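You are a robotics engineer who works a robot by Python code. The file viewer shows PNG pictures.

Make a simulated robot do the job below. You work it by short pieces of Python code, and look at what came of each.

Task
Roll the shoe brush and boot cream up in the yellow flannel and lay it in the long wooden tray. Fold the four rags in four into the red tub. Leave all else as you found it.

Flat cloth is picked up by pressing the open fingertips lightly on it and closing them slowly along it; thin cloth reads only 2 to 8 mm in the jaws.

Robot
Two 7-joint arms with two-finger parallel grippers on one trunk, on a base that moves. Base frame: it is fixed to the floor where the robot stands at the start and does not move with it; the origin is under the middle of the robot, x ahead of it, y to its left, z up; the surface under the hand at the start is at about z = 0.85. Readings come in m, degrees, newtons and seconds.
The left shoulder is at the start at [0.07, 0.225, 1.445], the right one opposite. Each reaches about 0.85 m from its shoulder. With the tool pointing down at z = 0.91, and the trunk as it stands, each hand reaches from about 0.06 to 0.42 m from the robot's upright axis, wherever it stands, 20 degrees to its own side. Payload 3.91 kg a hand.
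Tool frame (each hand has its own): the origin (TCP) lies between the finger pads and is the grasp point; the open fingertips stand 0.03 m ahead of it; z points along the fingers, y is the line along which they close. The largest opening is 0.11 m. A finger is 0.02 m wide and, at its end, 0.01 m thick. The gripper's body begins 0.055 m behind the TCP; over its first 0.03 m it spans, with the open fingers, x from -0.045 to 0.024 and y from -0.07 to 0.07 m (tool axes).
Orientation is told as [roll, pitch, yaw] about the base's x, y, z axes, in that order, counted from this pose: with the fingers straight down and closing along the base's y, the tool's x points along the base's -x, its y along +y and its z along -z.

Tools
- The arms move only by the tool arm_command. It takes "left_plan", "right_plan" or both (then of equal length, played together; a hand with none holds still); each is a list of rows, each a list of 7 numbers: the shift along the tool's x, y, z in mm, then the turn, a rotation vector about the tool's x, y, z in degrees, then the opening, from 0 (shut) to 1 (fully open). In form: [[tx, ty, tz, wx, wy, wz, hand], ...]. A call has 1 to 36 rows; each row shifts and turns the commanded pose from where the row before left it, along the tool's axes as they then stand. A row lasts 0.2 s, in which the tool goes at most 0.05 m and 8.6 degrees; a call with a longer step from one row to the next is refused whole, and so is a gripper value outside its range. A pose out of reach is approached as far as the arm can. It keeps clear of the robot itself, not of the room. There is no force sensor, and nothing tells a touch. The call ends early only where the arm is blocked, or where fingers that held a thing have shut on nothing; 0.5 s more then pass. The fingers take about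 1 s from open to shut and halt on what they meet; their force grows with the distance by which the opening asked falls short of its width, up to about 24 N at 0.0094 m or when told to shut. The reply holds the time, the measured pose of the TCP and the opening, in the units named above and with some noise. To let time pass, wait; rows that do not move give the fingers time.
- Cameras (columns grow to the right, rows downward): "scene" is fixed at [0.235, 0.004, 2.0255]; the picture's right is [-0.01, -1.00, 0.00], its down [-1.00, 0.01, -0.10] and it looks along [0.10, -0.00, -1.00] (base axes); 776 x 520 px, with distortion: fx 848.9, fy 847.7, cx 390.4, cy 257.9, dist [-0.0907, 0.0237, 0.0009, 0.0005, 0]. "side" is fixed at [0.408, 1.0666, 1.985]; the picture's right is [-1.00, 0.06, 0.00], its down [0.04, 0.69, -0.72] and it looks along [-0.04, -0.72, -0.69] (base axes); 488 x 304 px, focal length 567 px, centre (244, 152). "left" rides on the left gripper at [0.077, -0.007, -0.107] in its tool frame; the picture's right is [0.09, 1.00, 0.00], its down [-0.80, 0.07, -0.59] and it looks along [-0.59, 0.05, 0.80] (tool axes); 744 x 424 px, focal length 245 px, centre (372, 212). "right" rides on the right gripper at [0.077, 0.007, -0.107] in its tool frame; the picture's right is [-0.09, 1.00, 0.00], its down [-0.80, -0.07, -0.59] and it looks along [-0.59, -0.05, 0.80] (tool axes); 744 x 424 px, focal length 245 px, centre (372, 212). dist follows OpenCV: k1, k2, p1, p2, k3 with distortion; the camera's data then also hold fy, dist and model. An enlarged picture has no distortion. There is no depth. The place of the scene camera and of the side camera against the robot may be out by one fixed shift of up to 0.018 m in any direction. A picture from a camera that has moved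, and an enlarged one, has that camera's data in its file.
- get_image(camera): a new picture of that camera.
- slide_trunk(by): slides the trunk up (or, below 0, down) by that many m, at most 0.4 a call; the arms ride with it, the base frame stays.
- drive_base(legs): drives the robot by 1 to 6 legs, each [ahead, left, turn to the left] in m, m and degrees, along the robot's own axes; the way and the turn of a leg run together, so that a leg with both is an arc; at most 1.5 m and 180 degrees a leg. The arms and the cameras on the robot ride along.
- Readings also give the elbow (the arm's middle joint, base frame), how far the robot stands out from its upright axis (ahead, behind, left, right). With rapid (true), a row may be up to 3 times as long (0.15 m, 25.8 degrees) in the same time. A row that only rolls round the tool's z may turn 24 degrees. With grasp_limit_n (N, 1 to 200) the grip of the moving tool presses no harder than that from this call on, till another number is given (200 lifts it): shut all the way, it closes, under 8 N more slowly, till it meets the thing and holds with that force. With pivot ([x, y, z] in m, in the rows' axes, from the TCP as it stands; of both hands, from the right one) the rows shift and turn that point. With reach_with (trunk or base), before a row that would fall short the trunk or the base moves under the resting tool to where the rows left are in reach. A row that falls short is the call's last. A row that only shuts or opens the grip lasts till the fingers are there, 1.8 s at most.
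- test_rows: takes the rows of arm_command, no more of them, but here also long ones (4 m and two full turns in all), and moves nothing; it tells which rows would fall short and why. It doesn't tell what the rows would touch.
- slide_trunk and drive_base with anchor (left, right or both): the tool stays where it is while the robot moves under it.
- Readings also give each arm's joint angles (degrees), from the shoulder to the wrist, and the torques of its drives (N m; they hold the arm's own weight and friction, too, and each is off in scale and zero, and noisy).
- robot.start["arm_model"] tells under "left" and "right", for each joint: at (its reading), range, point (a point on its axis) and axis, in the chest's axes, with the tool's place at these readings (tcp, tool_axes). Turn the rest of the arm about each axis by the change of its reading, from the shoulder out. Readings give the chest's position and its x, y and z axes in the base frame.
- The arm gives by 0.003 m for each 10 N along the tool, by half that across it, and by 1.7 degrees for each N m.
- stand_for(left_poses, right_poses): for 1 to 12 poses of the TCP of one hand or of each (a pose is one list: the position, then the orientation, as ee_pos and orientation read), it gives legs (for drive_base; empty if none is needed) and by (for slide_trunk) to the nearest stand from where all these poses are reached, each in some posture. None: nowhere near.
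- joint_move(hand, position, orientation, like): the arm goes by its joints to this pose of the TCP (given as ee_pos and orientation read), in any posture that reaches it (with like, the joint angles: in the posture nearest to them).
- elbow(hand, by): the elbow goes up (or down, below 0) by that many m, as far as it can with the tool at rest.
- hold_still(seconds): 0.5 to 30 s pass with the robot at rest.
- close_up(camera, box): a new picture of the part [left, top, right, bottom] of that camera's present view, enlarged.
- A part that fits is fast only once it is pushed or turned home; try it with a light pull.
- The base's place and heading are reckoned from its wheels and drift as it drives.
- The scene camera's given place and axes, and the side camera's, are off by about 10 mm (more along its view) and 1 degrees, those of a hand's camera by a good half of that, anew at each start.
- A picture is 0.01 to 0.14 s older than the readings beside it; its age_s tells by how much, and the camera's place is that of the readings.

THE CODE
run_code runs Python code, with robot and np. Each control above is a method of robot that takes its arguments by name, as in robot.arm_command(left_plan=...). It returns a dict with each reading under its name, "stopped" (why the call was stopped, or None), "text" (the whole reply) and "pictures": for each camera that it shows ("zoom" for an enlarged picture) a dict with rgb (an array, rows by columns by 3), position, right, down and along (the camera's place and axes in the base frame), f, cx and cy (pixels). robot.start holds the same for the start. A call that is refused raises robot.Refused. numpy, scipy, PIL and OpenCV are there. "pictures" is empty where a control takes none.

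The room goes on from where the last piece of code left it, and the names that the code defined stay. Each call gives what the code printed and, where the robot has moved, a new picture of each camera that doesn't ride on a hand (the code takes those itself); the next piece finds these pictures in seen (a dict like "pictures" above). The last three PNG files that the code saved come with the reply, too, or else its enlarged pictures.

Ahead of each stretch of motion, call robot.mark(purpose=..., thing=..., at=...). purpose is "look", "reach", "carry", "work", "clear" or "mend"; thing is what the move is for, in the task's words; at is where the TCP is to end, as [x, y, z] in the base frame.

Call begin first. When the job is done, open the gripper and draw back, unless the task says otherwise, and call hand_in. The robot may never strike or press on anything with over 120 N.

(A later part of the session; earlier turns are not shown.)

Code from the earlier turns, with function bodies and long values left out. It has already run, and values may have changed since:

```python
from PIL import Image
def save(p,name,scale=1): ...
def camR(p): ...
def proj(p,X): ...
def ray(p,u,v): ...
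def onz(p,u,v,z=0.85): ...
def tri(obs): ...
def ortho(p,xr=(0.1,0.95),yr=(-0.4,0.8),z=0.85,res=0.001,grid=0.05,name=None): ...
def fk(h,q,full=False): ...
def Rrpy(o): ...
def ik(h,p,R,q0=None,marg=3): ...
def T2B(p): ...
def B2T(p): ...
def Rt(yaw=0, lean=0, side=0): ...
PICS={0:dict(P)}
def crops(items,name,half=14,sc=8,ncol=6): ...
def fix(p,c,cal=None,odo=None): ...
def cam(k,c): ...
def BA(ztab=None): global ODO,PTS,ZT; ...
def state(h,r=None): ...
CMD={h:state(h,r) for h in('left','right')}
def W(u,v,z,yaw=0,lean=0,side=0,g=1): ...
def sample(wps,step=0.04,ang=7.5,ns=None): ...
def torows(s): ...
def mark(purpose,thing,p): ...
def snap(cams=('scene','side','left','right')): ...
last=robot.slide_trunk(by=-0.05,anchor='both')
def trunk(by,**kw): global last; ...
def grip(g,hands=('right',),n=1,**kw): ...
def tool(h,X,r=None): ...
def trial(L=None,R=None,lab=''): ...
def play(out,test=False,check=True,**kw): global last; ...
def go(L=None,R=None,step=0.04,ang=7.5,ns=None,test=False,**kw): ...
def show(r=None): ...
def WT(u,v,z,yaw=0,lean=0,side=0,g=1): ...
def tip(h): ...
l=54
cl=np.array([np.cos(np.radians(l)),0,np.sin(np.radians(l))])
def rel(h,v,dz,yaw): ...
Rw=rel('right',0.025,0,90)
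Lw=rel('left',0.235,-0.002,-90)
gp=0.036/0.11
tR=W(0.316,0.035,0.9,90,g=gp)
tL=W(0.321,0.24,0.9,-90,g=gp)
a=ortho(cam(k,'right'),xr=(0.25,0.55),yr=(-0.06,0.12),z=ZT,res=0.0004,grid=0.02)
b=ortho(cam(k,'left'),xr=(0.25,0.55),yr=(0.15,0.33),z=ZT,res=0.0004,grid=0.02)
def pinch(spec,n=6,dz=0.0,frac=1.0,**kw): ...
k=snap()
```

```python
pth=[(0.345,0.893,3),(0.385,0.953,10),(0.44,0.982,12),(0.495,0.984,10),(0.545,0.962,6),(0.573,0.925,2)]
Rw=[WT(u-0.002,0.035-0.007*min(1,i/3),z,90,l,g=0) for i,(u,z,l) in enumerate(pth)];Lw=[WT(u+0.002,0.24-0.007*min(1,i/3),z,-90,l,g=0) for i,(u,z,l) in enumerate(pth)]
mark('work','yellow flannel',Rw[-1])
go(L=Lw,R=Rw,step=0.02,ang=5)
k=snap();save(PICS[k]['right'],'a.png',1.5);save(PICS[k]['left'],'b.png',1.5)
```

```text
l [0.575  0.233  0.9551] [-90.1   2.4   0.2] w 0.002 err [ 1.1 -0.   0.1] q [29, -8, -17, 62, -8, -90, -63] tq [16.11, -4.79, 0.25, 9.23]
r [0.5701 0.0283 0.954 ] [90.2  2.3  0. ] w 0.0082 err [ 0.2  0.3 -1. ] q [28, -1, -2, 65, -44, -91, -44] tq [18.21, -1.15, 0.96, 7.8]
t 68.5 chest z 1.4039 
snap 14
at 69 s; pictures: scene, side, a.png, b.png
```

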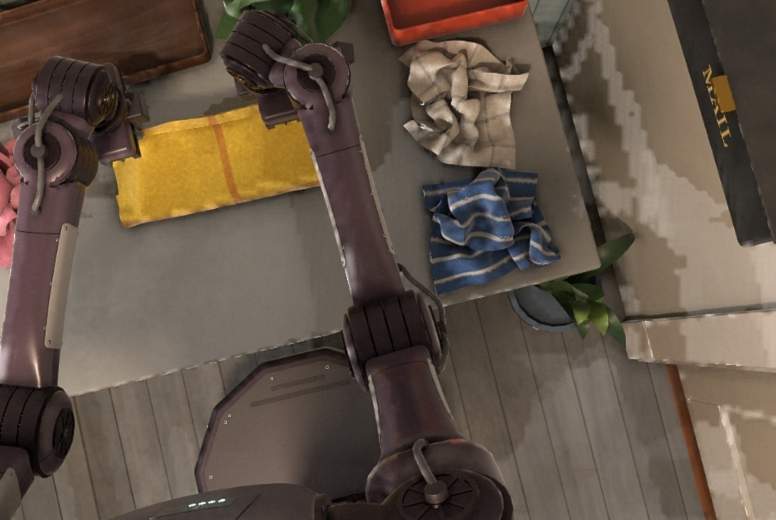

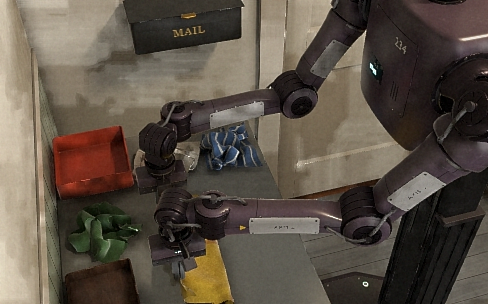

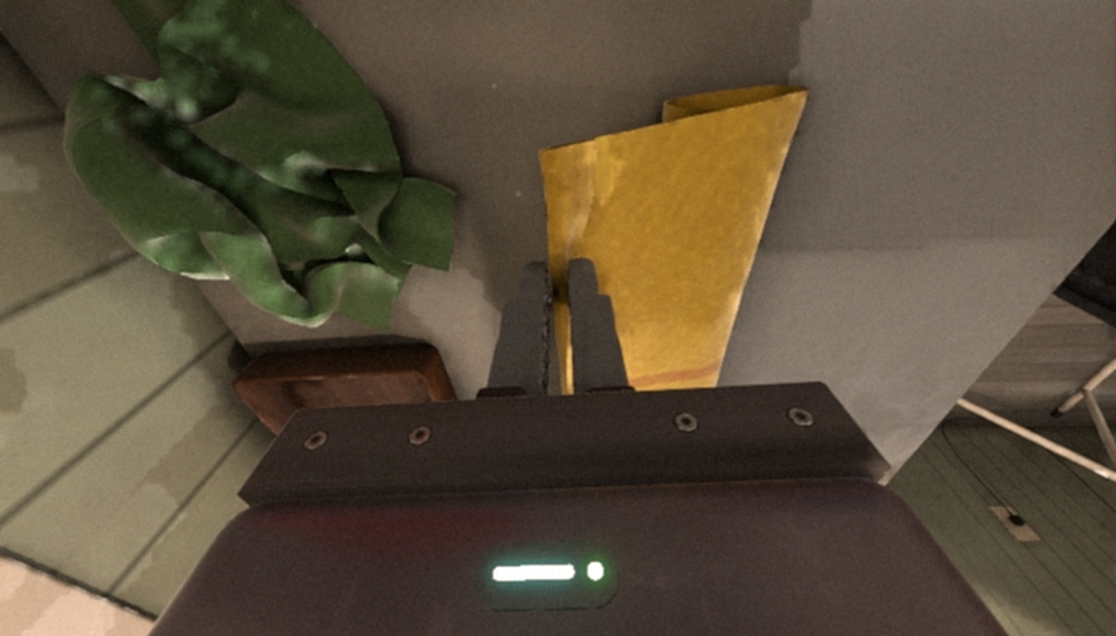

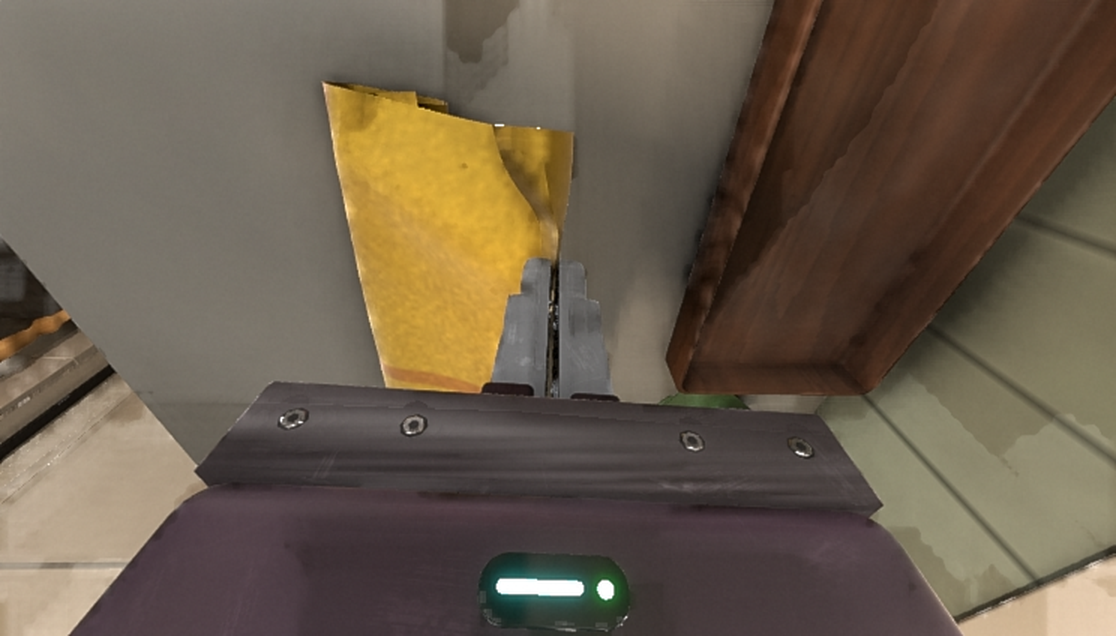

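```python
pth=[(0.591,0.895,0),(0.587,0.858,0)]
Rw=[WT(u-0.003,0.028,z,90,l,g=0) for u,z,l in pth];Lw=[WT(u+0.002,0.233,z,-90,l,g=0) for u,z,l in pth]
go(L=Lw,R=Rw,step=0.012,ang=5)
mark('clear','yellow flannel',W(0.56,0.04,0.935))
g1=0.03/.11;g2=0.07/.11
go(R=[CMD['right']+[0.008,0,0,0,0,0,g1],W(0.585,0.03,0.925,90,g=0.4),W(0.50,0.052,0.935,90,g=g2)],L=[CMD['left']+[0.008,0,0,0,0,0,g1],W(0.59,0.232,0.925,-90,g=0.4),W(0.50,0.215,0.935,-90,g=g2)],ns=[4,2,3],step=0.03)
k=snap();save(PICS[k]['right'],'a.png',1.5);save(PICS[k]['left'],'b.png',1.5)
save(robot.close_up(camera='side',box=[130,170,300,304])['pictures']['zoom'],'c.png',2)
```

```text
l [0.5884 0.2322 0.8882] [-90.1   0.3   0.2] w 0.002 err [-0.6 -0.8  0.2] q [37, -10, -16, 39, -7, -77, -64] tq [17.96, -4.06, 0.67, 8.22]
r [0.5834 0.0292 0.8878] [90.2 -0.  -0. ] w 0.0082 err [-0.6  1.2 -0.2] q [35, 2, -11, 45, -36, -76, -48] tq [20.59, -0.83, 1.88, 7.13]
t 71.1 chest z 1.4039 
l [0.4989 0.2149 0.9348] [-90.1   0.2   0.4] w 0.0694 err [-1.1 -0.1 -0.2] q [17, -7, -21, 76, -9, -93, -58] tq [13.64, -5.63, 0.5, 8.64]
r [0.4982 0.0522 0.9348] [90.1 -0.  -0. ] w 0.0698 err [-1.8  0.2 -0.2] q [16, -4, -2, 78, -48, -95, -40] tq [15.25, -2.06, 0.58, 7.19]
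t 74.6 chest z 1.4039 
snap 15
at 75 s; pictures: scene, side, a.png, b.png, c.png
```

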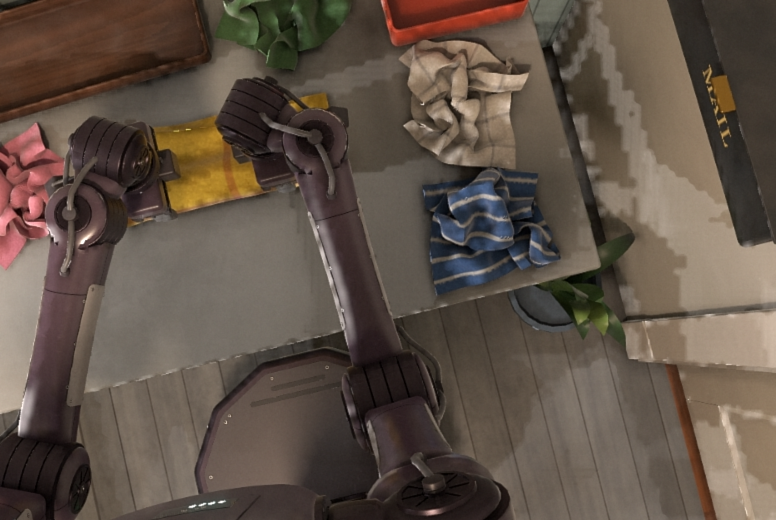

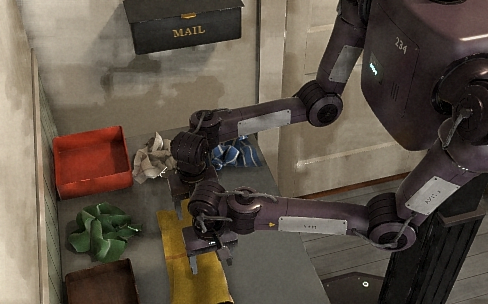

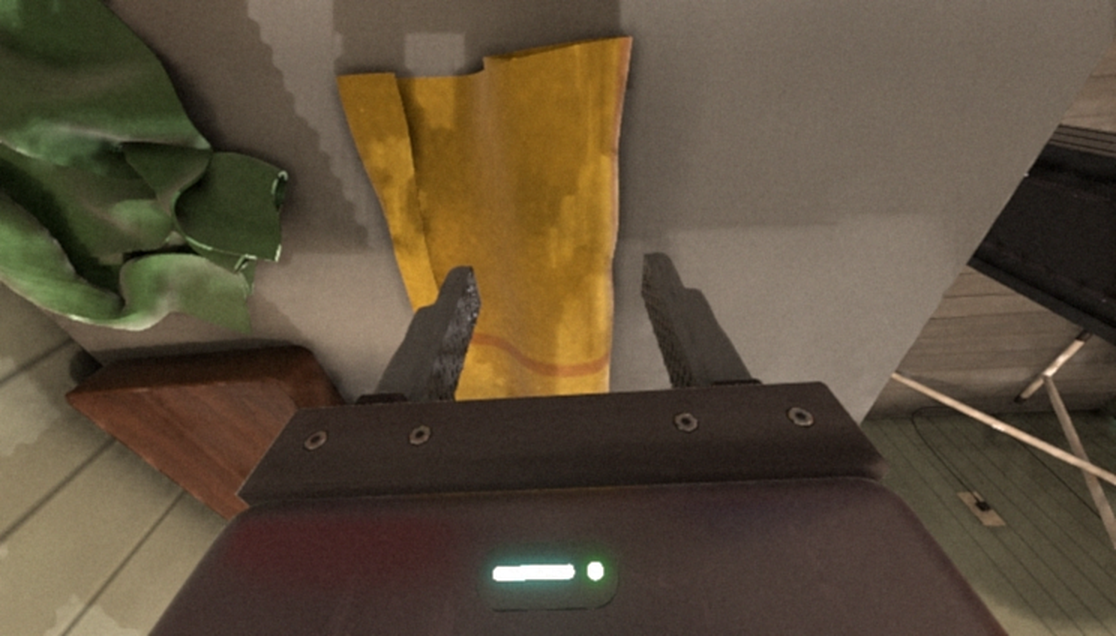

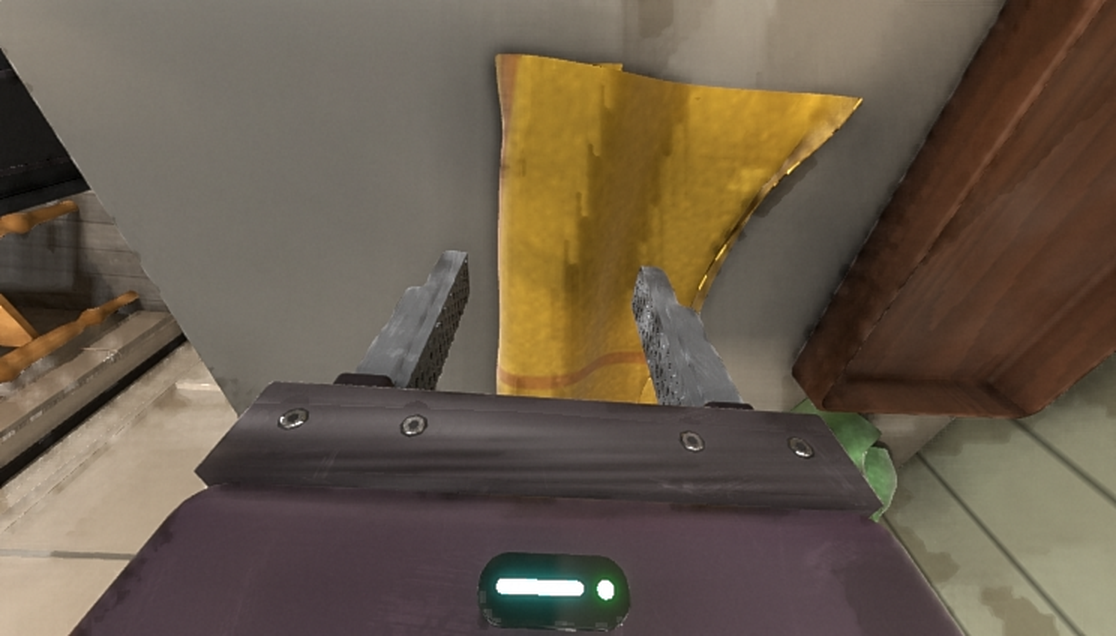

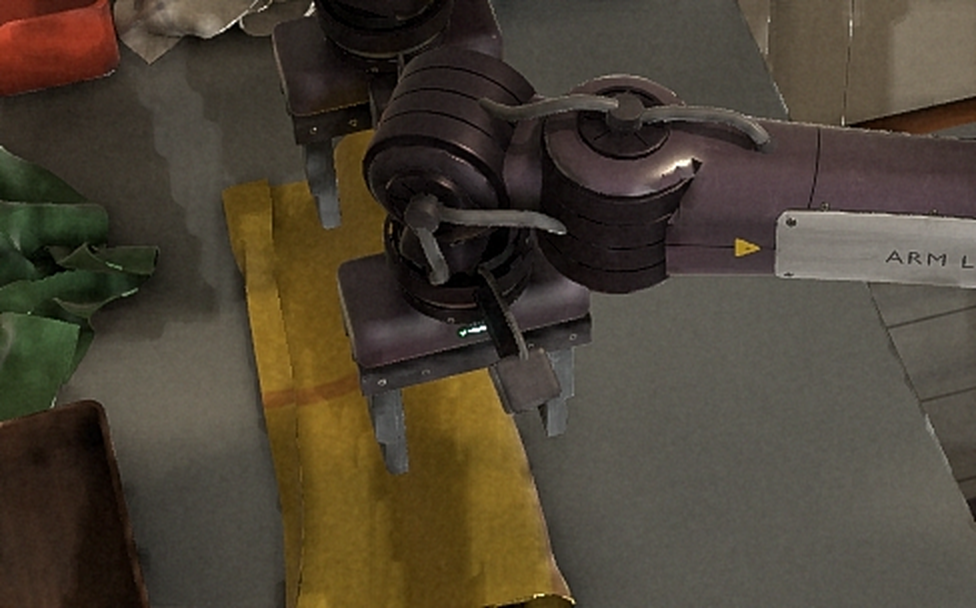

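```python
a=ortho(cam(k,'right'),xr=(0.42,0.66),yr=(-0.06,0.12),z=0.868,res=0.0004,grid=0.02);b=ortho(cam(k,'left'),xr=(0.42,0.66),yr=(0.15,0.33),z=0.868,res=0.0004,grid=0.02)
Image.fromarray(np.hstack([b[:595],a[:595]])).save('a.png')
print('tray rim NR',tri([(cam(15,'left'),812/1.5,402/1.5),(cam(15,'scene'),210,50),(cam(15,'side'),129.5,259.5),(cam(15,'right'),325/1.5,385/1.5)]))
print('tray rim FR',tri([(cam(15,'left'),1030/1.5,415/1.5),(cam(15,'side'),66,274),(cam(15,'right'),70/1.5,396/1.5)]))
a=ortho(cam(0,'left'),xr=(0.6,0.9),yr=(0.05,0.6),z=0.882,res=0.0005,grid=0.02)
b=ortho(cam(1,'left'),xr=(0.6,0.9),yr=(0.05,0.6),z=0.882,res=0.0005,grid=0.02)
Image.fromarray(np.vstack([a,b])).save('b.png')
```

```text
tray rim NR (array([0.67125868, 0.12685218, 0.8821082 ]), [0.004, 0.013, 0.0036, 0.0181])
tray rim FR (array([0.82061645, 0.12923231, 0.88460827]), [0.0027, 0.0014, 0.0026])
at 75 s; pictures: a.png, b.png
```

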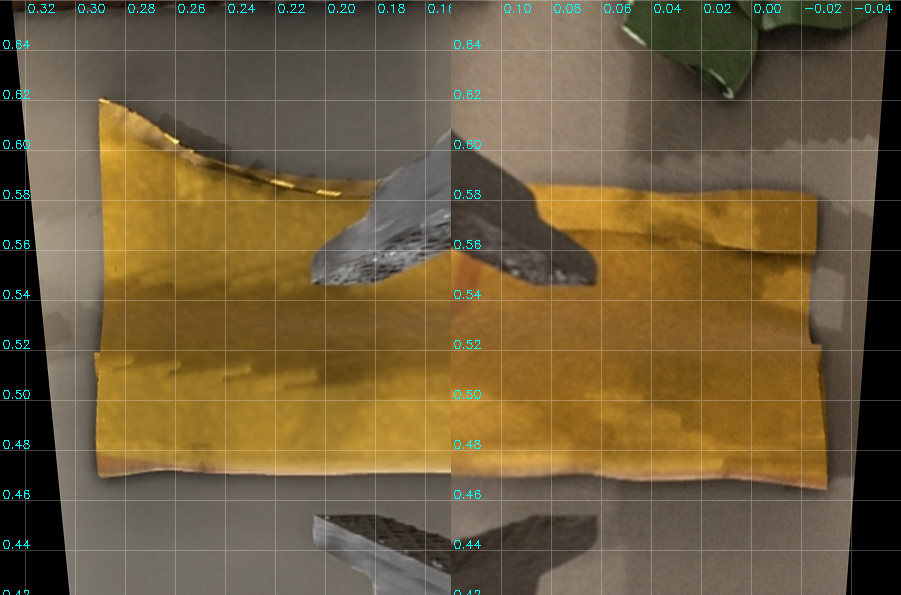

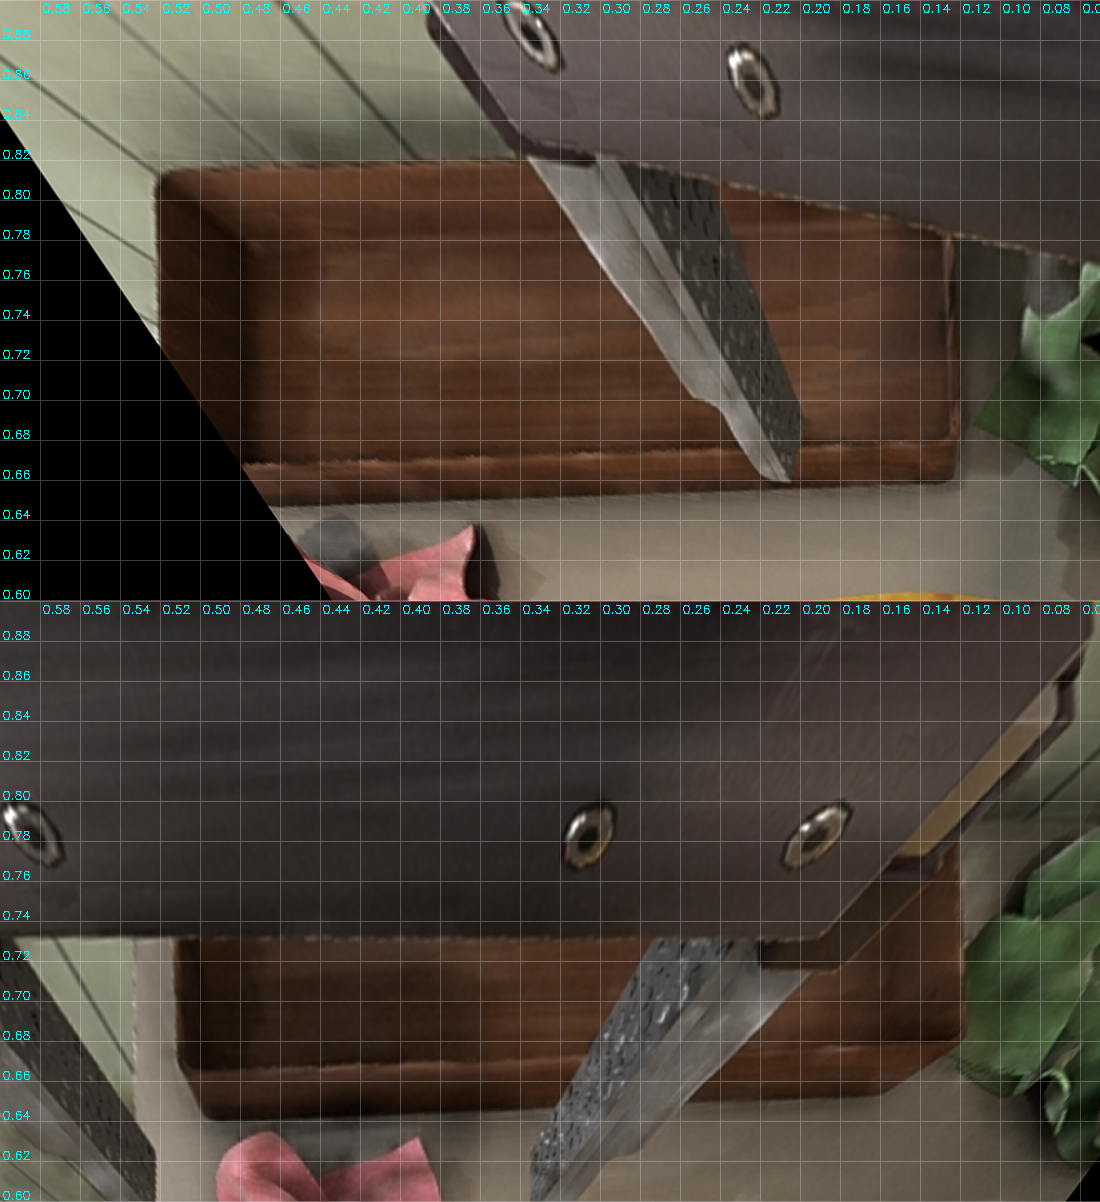

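```python
tR=W(0.495,0.052,0.887,90,g=g2);tL=W(0.4965,0.215,0.887,-90,g=g2)
mark('reach','yellow flannel',tR)
go(R=[W(0.495,0.052,0.905,90,g=g2),tR],L=[W(0.4965,0.215,0.905,-90,g=g2),tL],step=[0.016,0.007])
grip(0,('left','right'))
k=snap();save(PICS[k]['right'],'a.png',1.5);save(PICS[k]['left'],'b.png',1.5)
```

```text
l [0.4969 0.2153 0.8858] [-90.1   0.2   0.4] w 0.0694 err [ 0.4  0.3 -1.2] q [17, -6, -23, 67, -9, -85, -57] tq [12.8, -5.23, 0.25, 9.07]
r [0.495  0.052  0.8859] [90.1 -0.  -0. ] w 0.0698 err [ 0.   0.  -1.1] q [16, 1, -9, 70, -44, -85, -38] tq [15.03, -1.72, 1.38, 7.55]
t 76.6 chest z 1.4039 
l [0.4968 0.2149 0.8869] [-90.1   0.3   0.1] w 0.0355 err [ 0.3 -0.1 -0.1] q [17, -6, -22, 68, -9, -85, -57] tq [13.14, -4.77, 0.22, 9.13]
r [0.4947 0.0525 0.8869] [90.1  0.1  0.1] w 0.0374 err [-0.3  0.5 -0.1] q [16, 1, -9, 71, -45, -85, -38] tq [14.33, -0.72, 1.34, 7.21]
t 78.2 chest z 1.4039 
snap 16
at 78 s; pictures: scene, side, a.png, b.png
```

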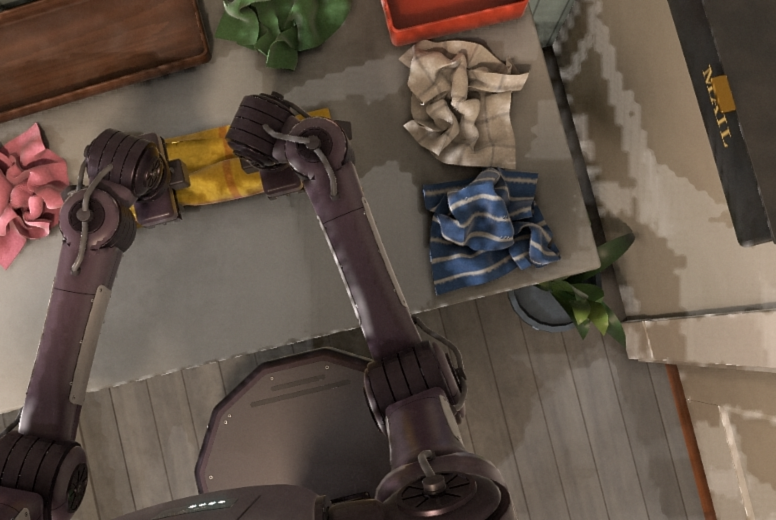

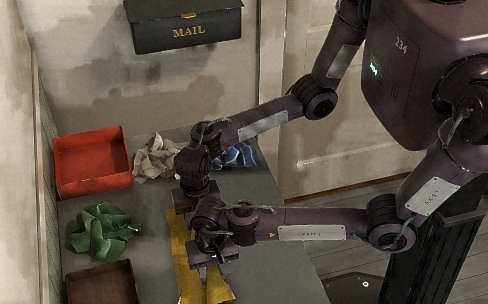

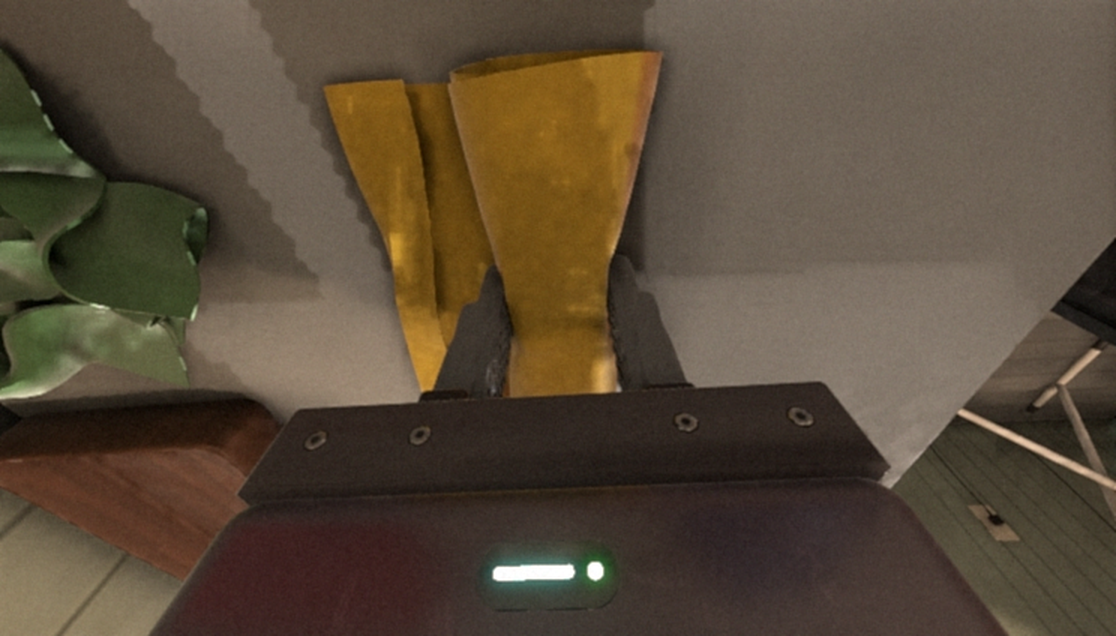

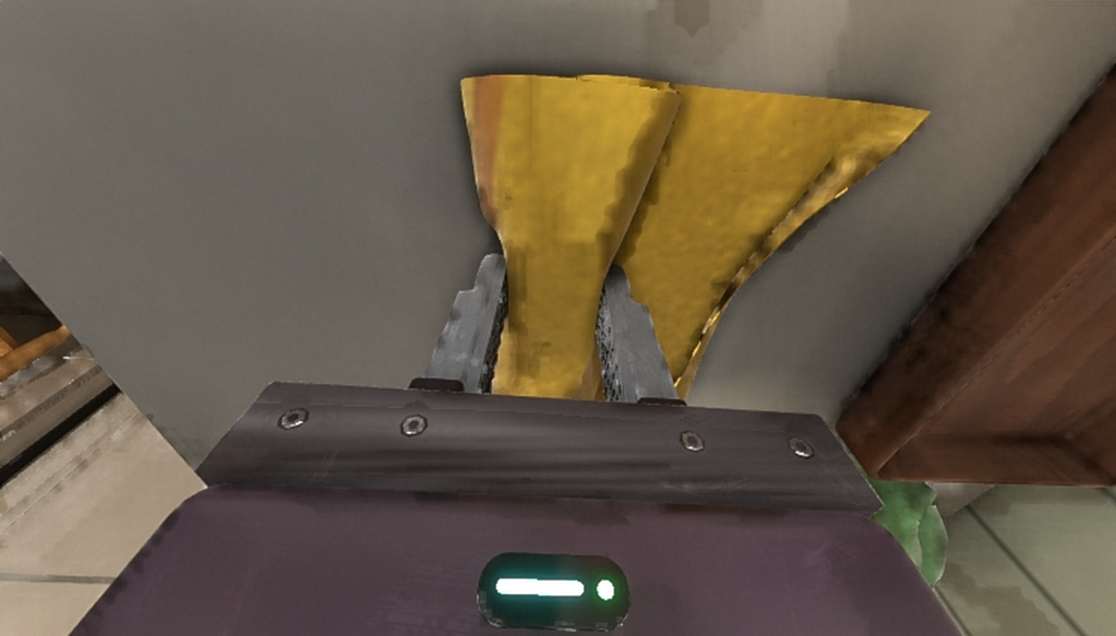

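```python
def both(u,dv,z,l,g=0,rot=0):
    return WT(u+0.0015-rot*0.0025,0.215+dv,z,-90+rot*1.8,l,g=g),WT(u+rot*0.0025,0.052+dv,z,90+rot*1.8,l,g=g)
def go2(ps,**kw): return go(L=[p[0] for p in ps],R=[p[1] for p in ps],**kw)
mark('carry','yellow flannel',both(0.745,0.18,0.876,30)[1])
go2([both(0.50,0.0,0.895,3),both(0.545,0.02,0.975,18),both(0.61,0.10,0.995,30)],step=[0.013,0.025,0.025],ang=5)
trunk(-0.19,anchor='both');print([l for l in last['text'].split('\n') if 'row' in l])
k=snap();save(PICS[k]['right'],'a.png',1.5);save(PICS[k]['left'],'b.png',1.5)
```

```text
l [0.5958 0.3145 1.0215] [-90.2  30.3   0.1] w 0.0355 err [-0.7 -0.5  0.5] q [16, 8, -19, 91, -8, -75, -62] tq [13.86, -0.55, 2.47, 9.53]
r [0.5941 0.1521 1.0211] [90.3 30.   0.2] w 0.0374 err [-0.9  0.1  0.1] q [31, 9, -39, 82, -28, -74, -24] tq [17.49, -3.93, 4.49, 7.29]
t 81.2 chest z 1.4041 
l [0.5957 0.3151 1.0224] [-90.1  30.3   0.1] w 0.0355 err [-0.8  0.1  1.4] q [29, -2, -11, 104, -12, -103, -68] tq [15.19, -1.8, 0.8, 7.53]
r [0.5947 0.1528 1.022 ] [90.3 30.   0.2] w 0.0374 err [-0.3  0.8  1. ] q [35, -10, -16, 93, -38, -103, -37] tq [17.94, -5.27, 1.05, 6.74]
t 84.5 chest z 1.215 
[]
snap 17
at 85 s; pictures: scene, side, a.png, b.png
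```

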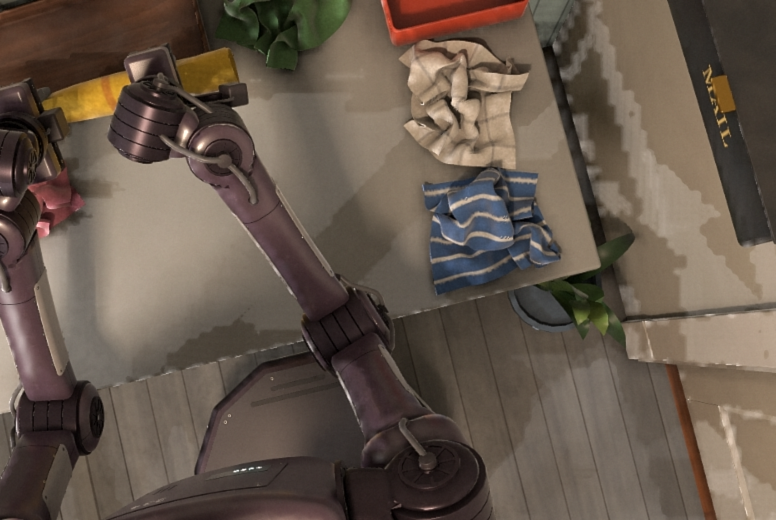

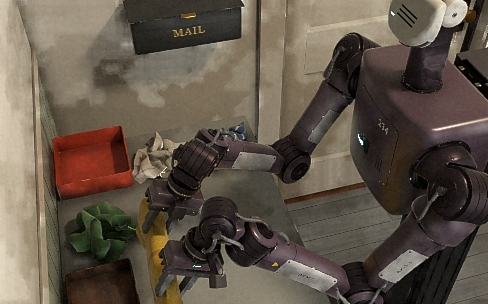

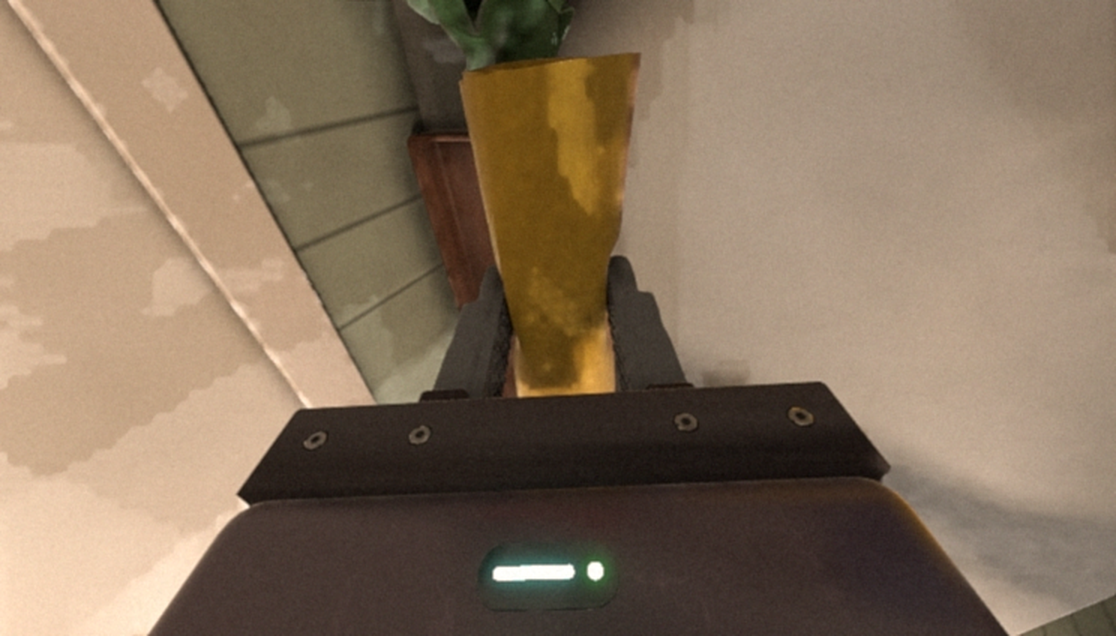

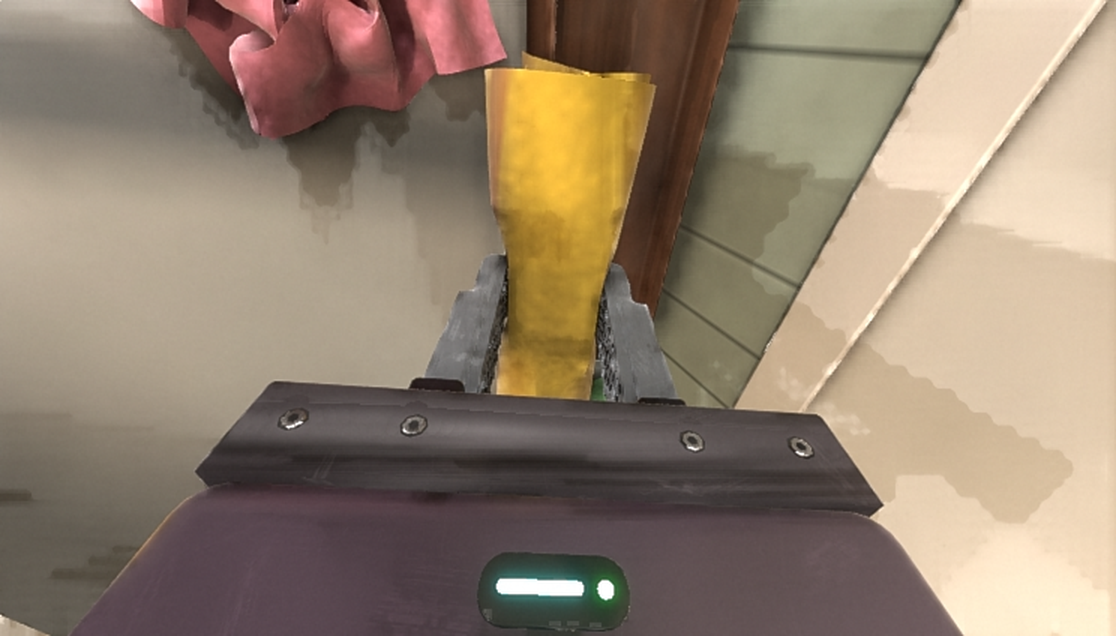

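```python
go2([both(0.668,0.178,0.992,30,rot=1),both(0.678,0.18,0.947,30,rot=1),both(0.703,0.18,0.926,30,rot=1),both(0.733,0.18,0.902,30,rot=1),both(0.747,0.18,0.878,30,rot=1)],step=[0.022,0.013,0.012,0.012,0.009],ang=5)
k=snap();save(PICS[k]['right'],'a.png',1.5);save(PICS[k]['left'],'b.png',1.5)
```

```text
l [0.7315 0.3947 0.9047] [-88.5  30.2   0.2] w 0.0355 err [ 0.5 -0.3  0.7] q [42, 3, -4, 63, -11, -74, -74] tq [20.44, -0.43, 0.6, 9.57]
r [0.736  0.2342 0.9036] [92.  30.   0.2] w 0.0374 err [ 1.5  2.2 -0.4] q [66, -17, -36, 23, -18, -60, -39] tq [24.99, -4.39, 2.31, 7.97]
t 89.7 chest z 1.2151 
snap 18
at 90 s; pictures: scene, side, a.png, b.png
```

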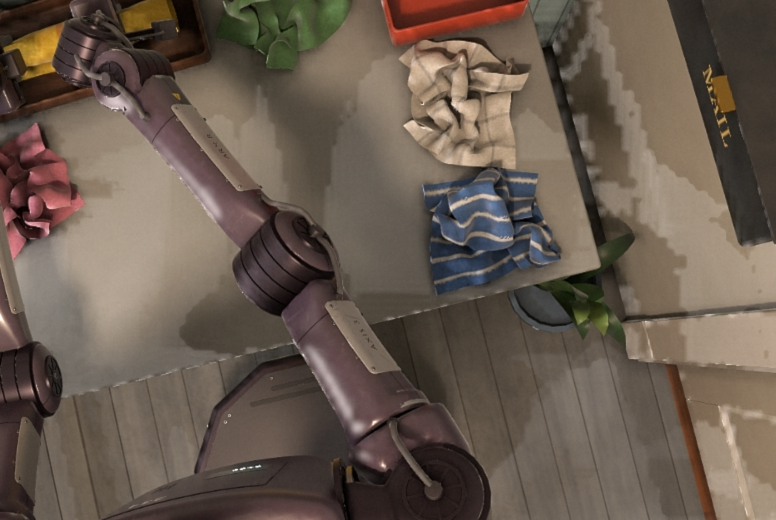

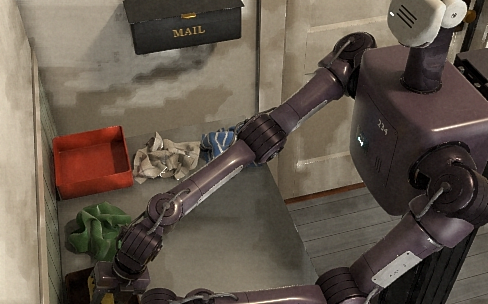

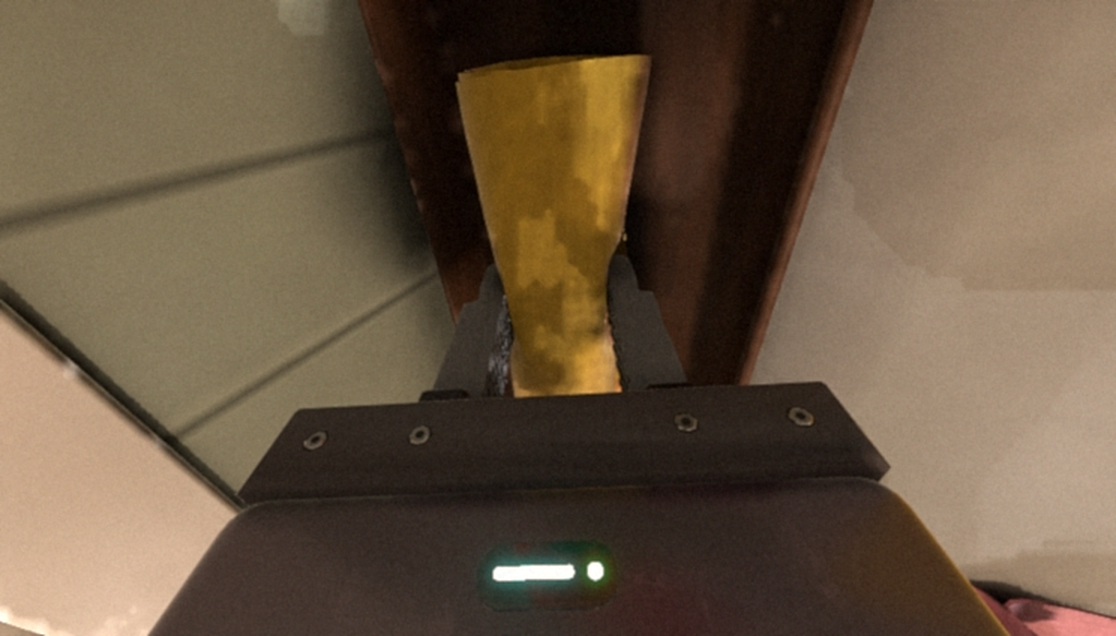

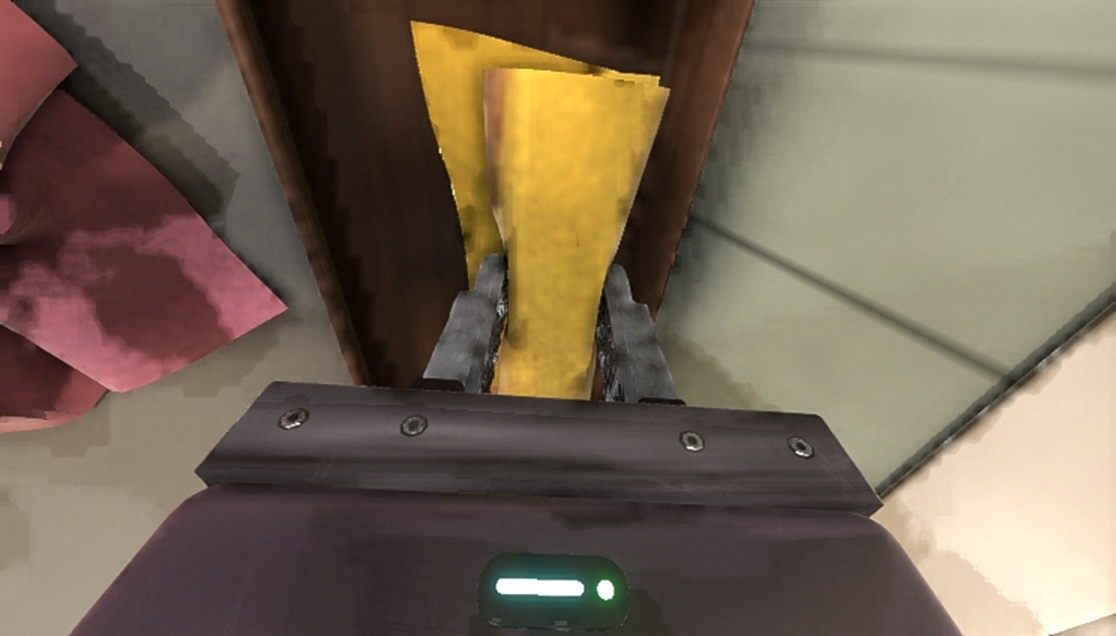

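```python
go2([both(0.746,0.18,0.8745,30,rot=1)],step=0.004)
go=go
gq=0.056/.11
mark('clear','yellow flannel',both(0.70,0.17,0.95,30)[1])
go2([both(0.7485,0.18,0.8765,30,g=gq,rot=1),both(0.7485,0.18,0.877,30,g=gq,rot=1),both(0.729,0.18,0.912,30,g=gq,rot=1),both(0.68,0.165,0.96,28,g=gq,rot=1)],step=[0.01,0.01,0.012,0.03],ns=[3,2,0,0])
k=snap();save(PICS[k]['right'],'a.png',1.5);save(PICS[k]['left'],'b.png',1.5)
```

```text
l [0.731  0.3953 0.9017] [-88.5  30.2   0.2] w 0.0355 err [1.  0.3 1.2] q [41, 3, -4, 63, -11, -73, -74] tq [20.54, -0.92, 0.89, 9.75]
r [0.7353 0.2348 0.9003] [91.8 30.   0.1] w 0.0374 err [ 1.8  2.8 -0.2] q [66, -17, -36, 22, -18, -59, -39] tq [25.52, -6.22, 2.39, 7.6]
t 90.7 chest z 1.2151 
l [0.6648 0.3798 0.9873] [-88.4  28.4  -0. ] w 0.0562 err [-0.2 -0.2  0.8] q [36, -1, 0, 86, -15, -94, -73] tq [18.14, -0.44, 0.3, 7.97]
r [0.6667 0.217  0.9873] [91.8 28.2 -0. ] w 0.0562 err [-1.7 -0.   0.8] q [52, -11, -26, 63, -34, -88, -30] tq [22.27, -5.06, 2.66, 7.41]
t 94.4 chest z 1.2151 
snap 19
at 94 s; pictures: scene, side, a.png, b.png
```

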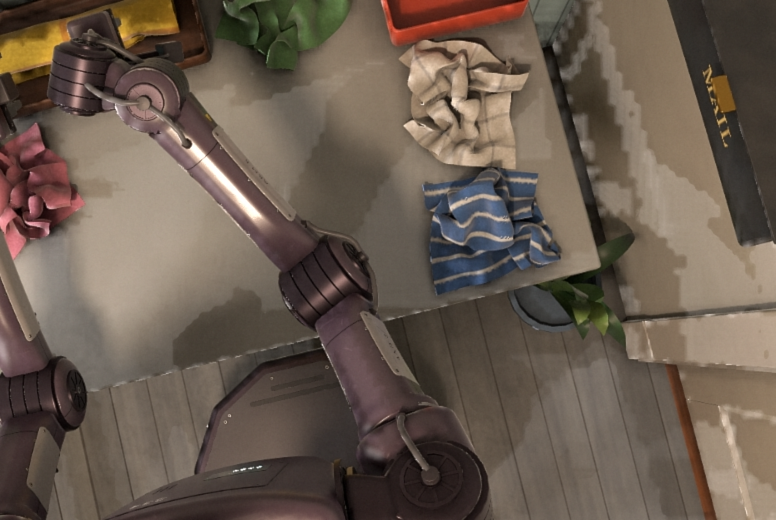

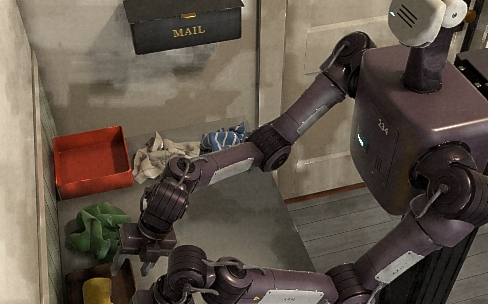

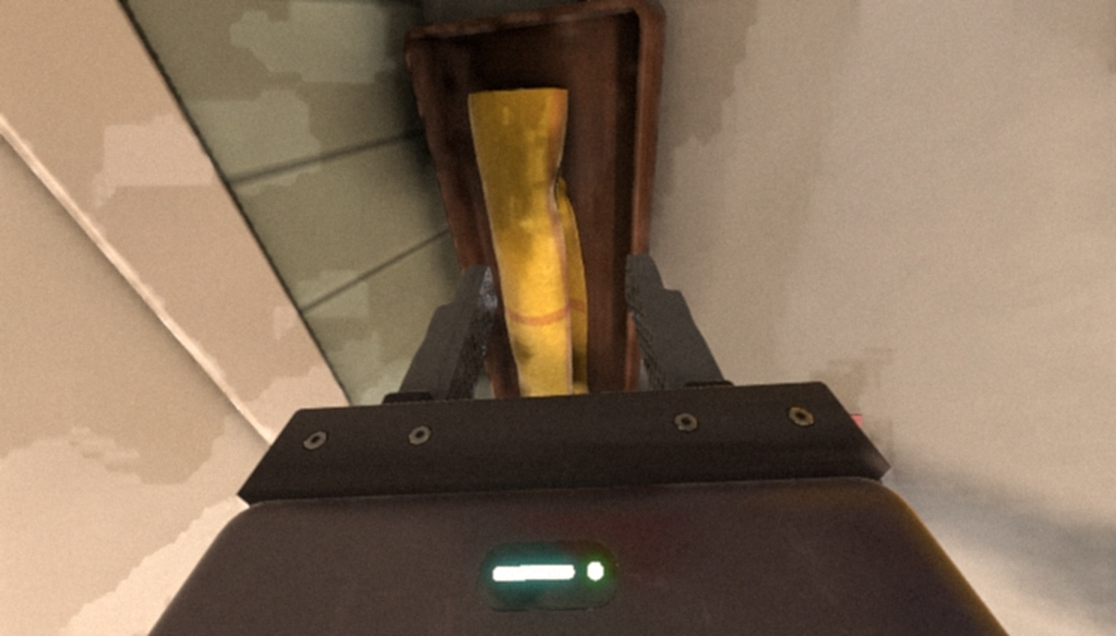

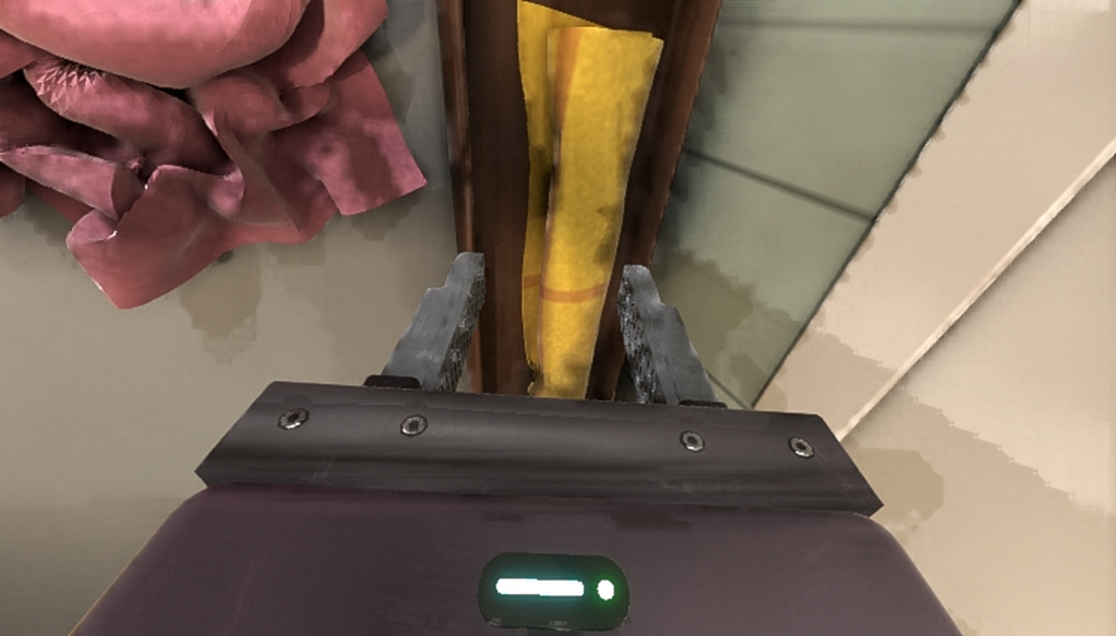

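```python
save(robot.close_up(camera='scene',box=[395,155,585,305])['pictures']['zoom'],'a.png',1.8)
save(robot.close_up(camera='scene',box=[380,25,560,180])['pictures']['zoom'],'b.png',1.8)
im=Image.fromarray(PICS[1]['left']['rgb'][0:230,250:490]).resize((1200,1150),Image.LANCZOS);im.save('c.png')
```

```text
at 94 s; pictures: a.png, b.png, c.png
```

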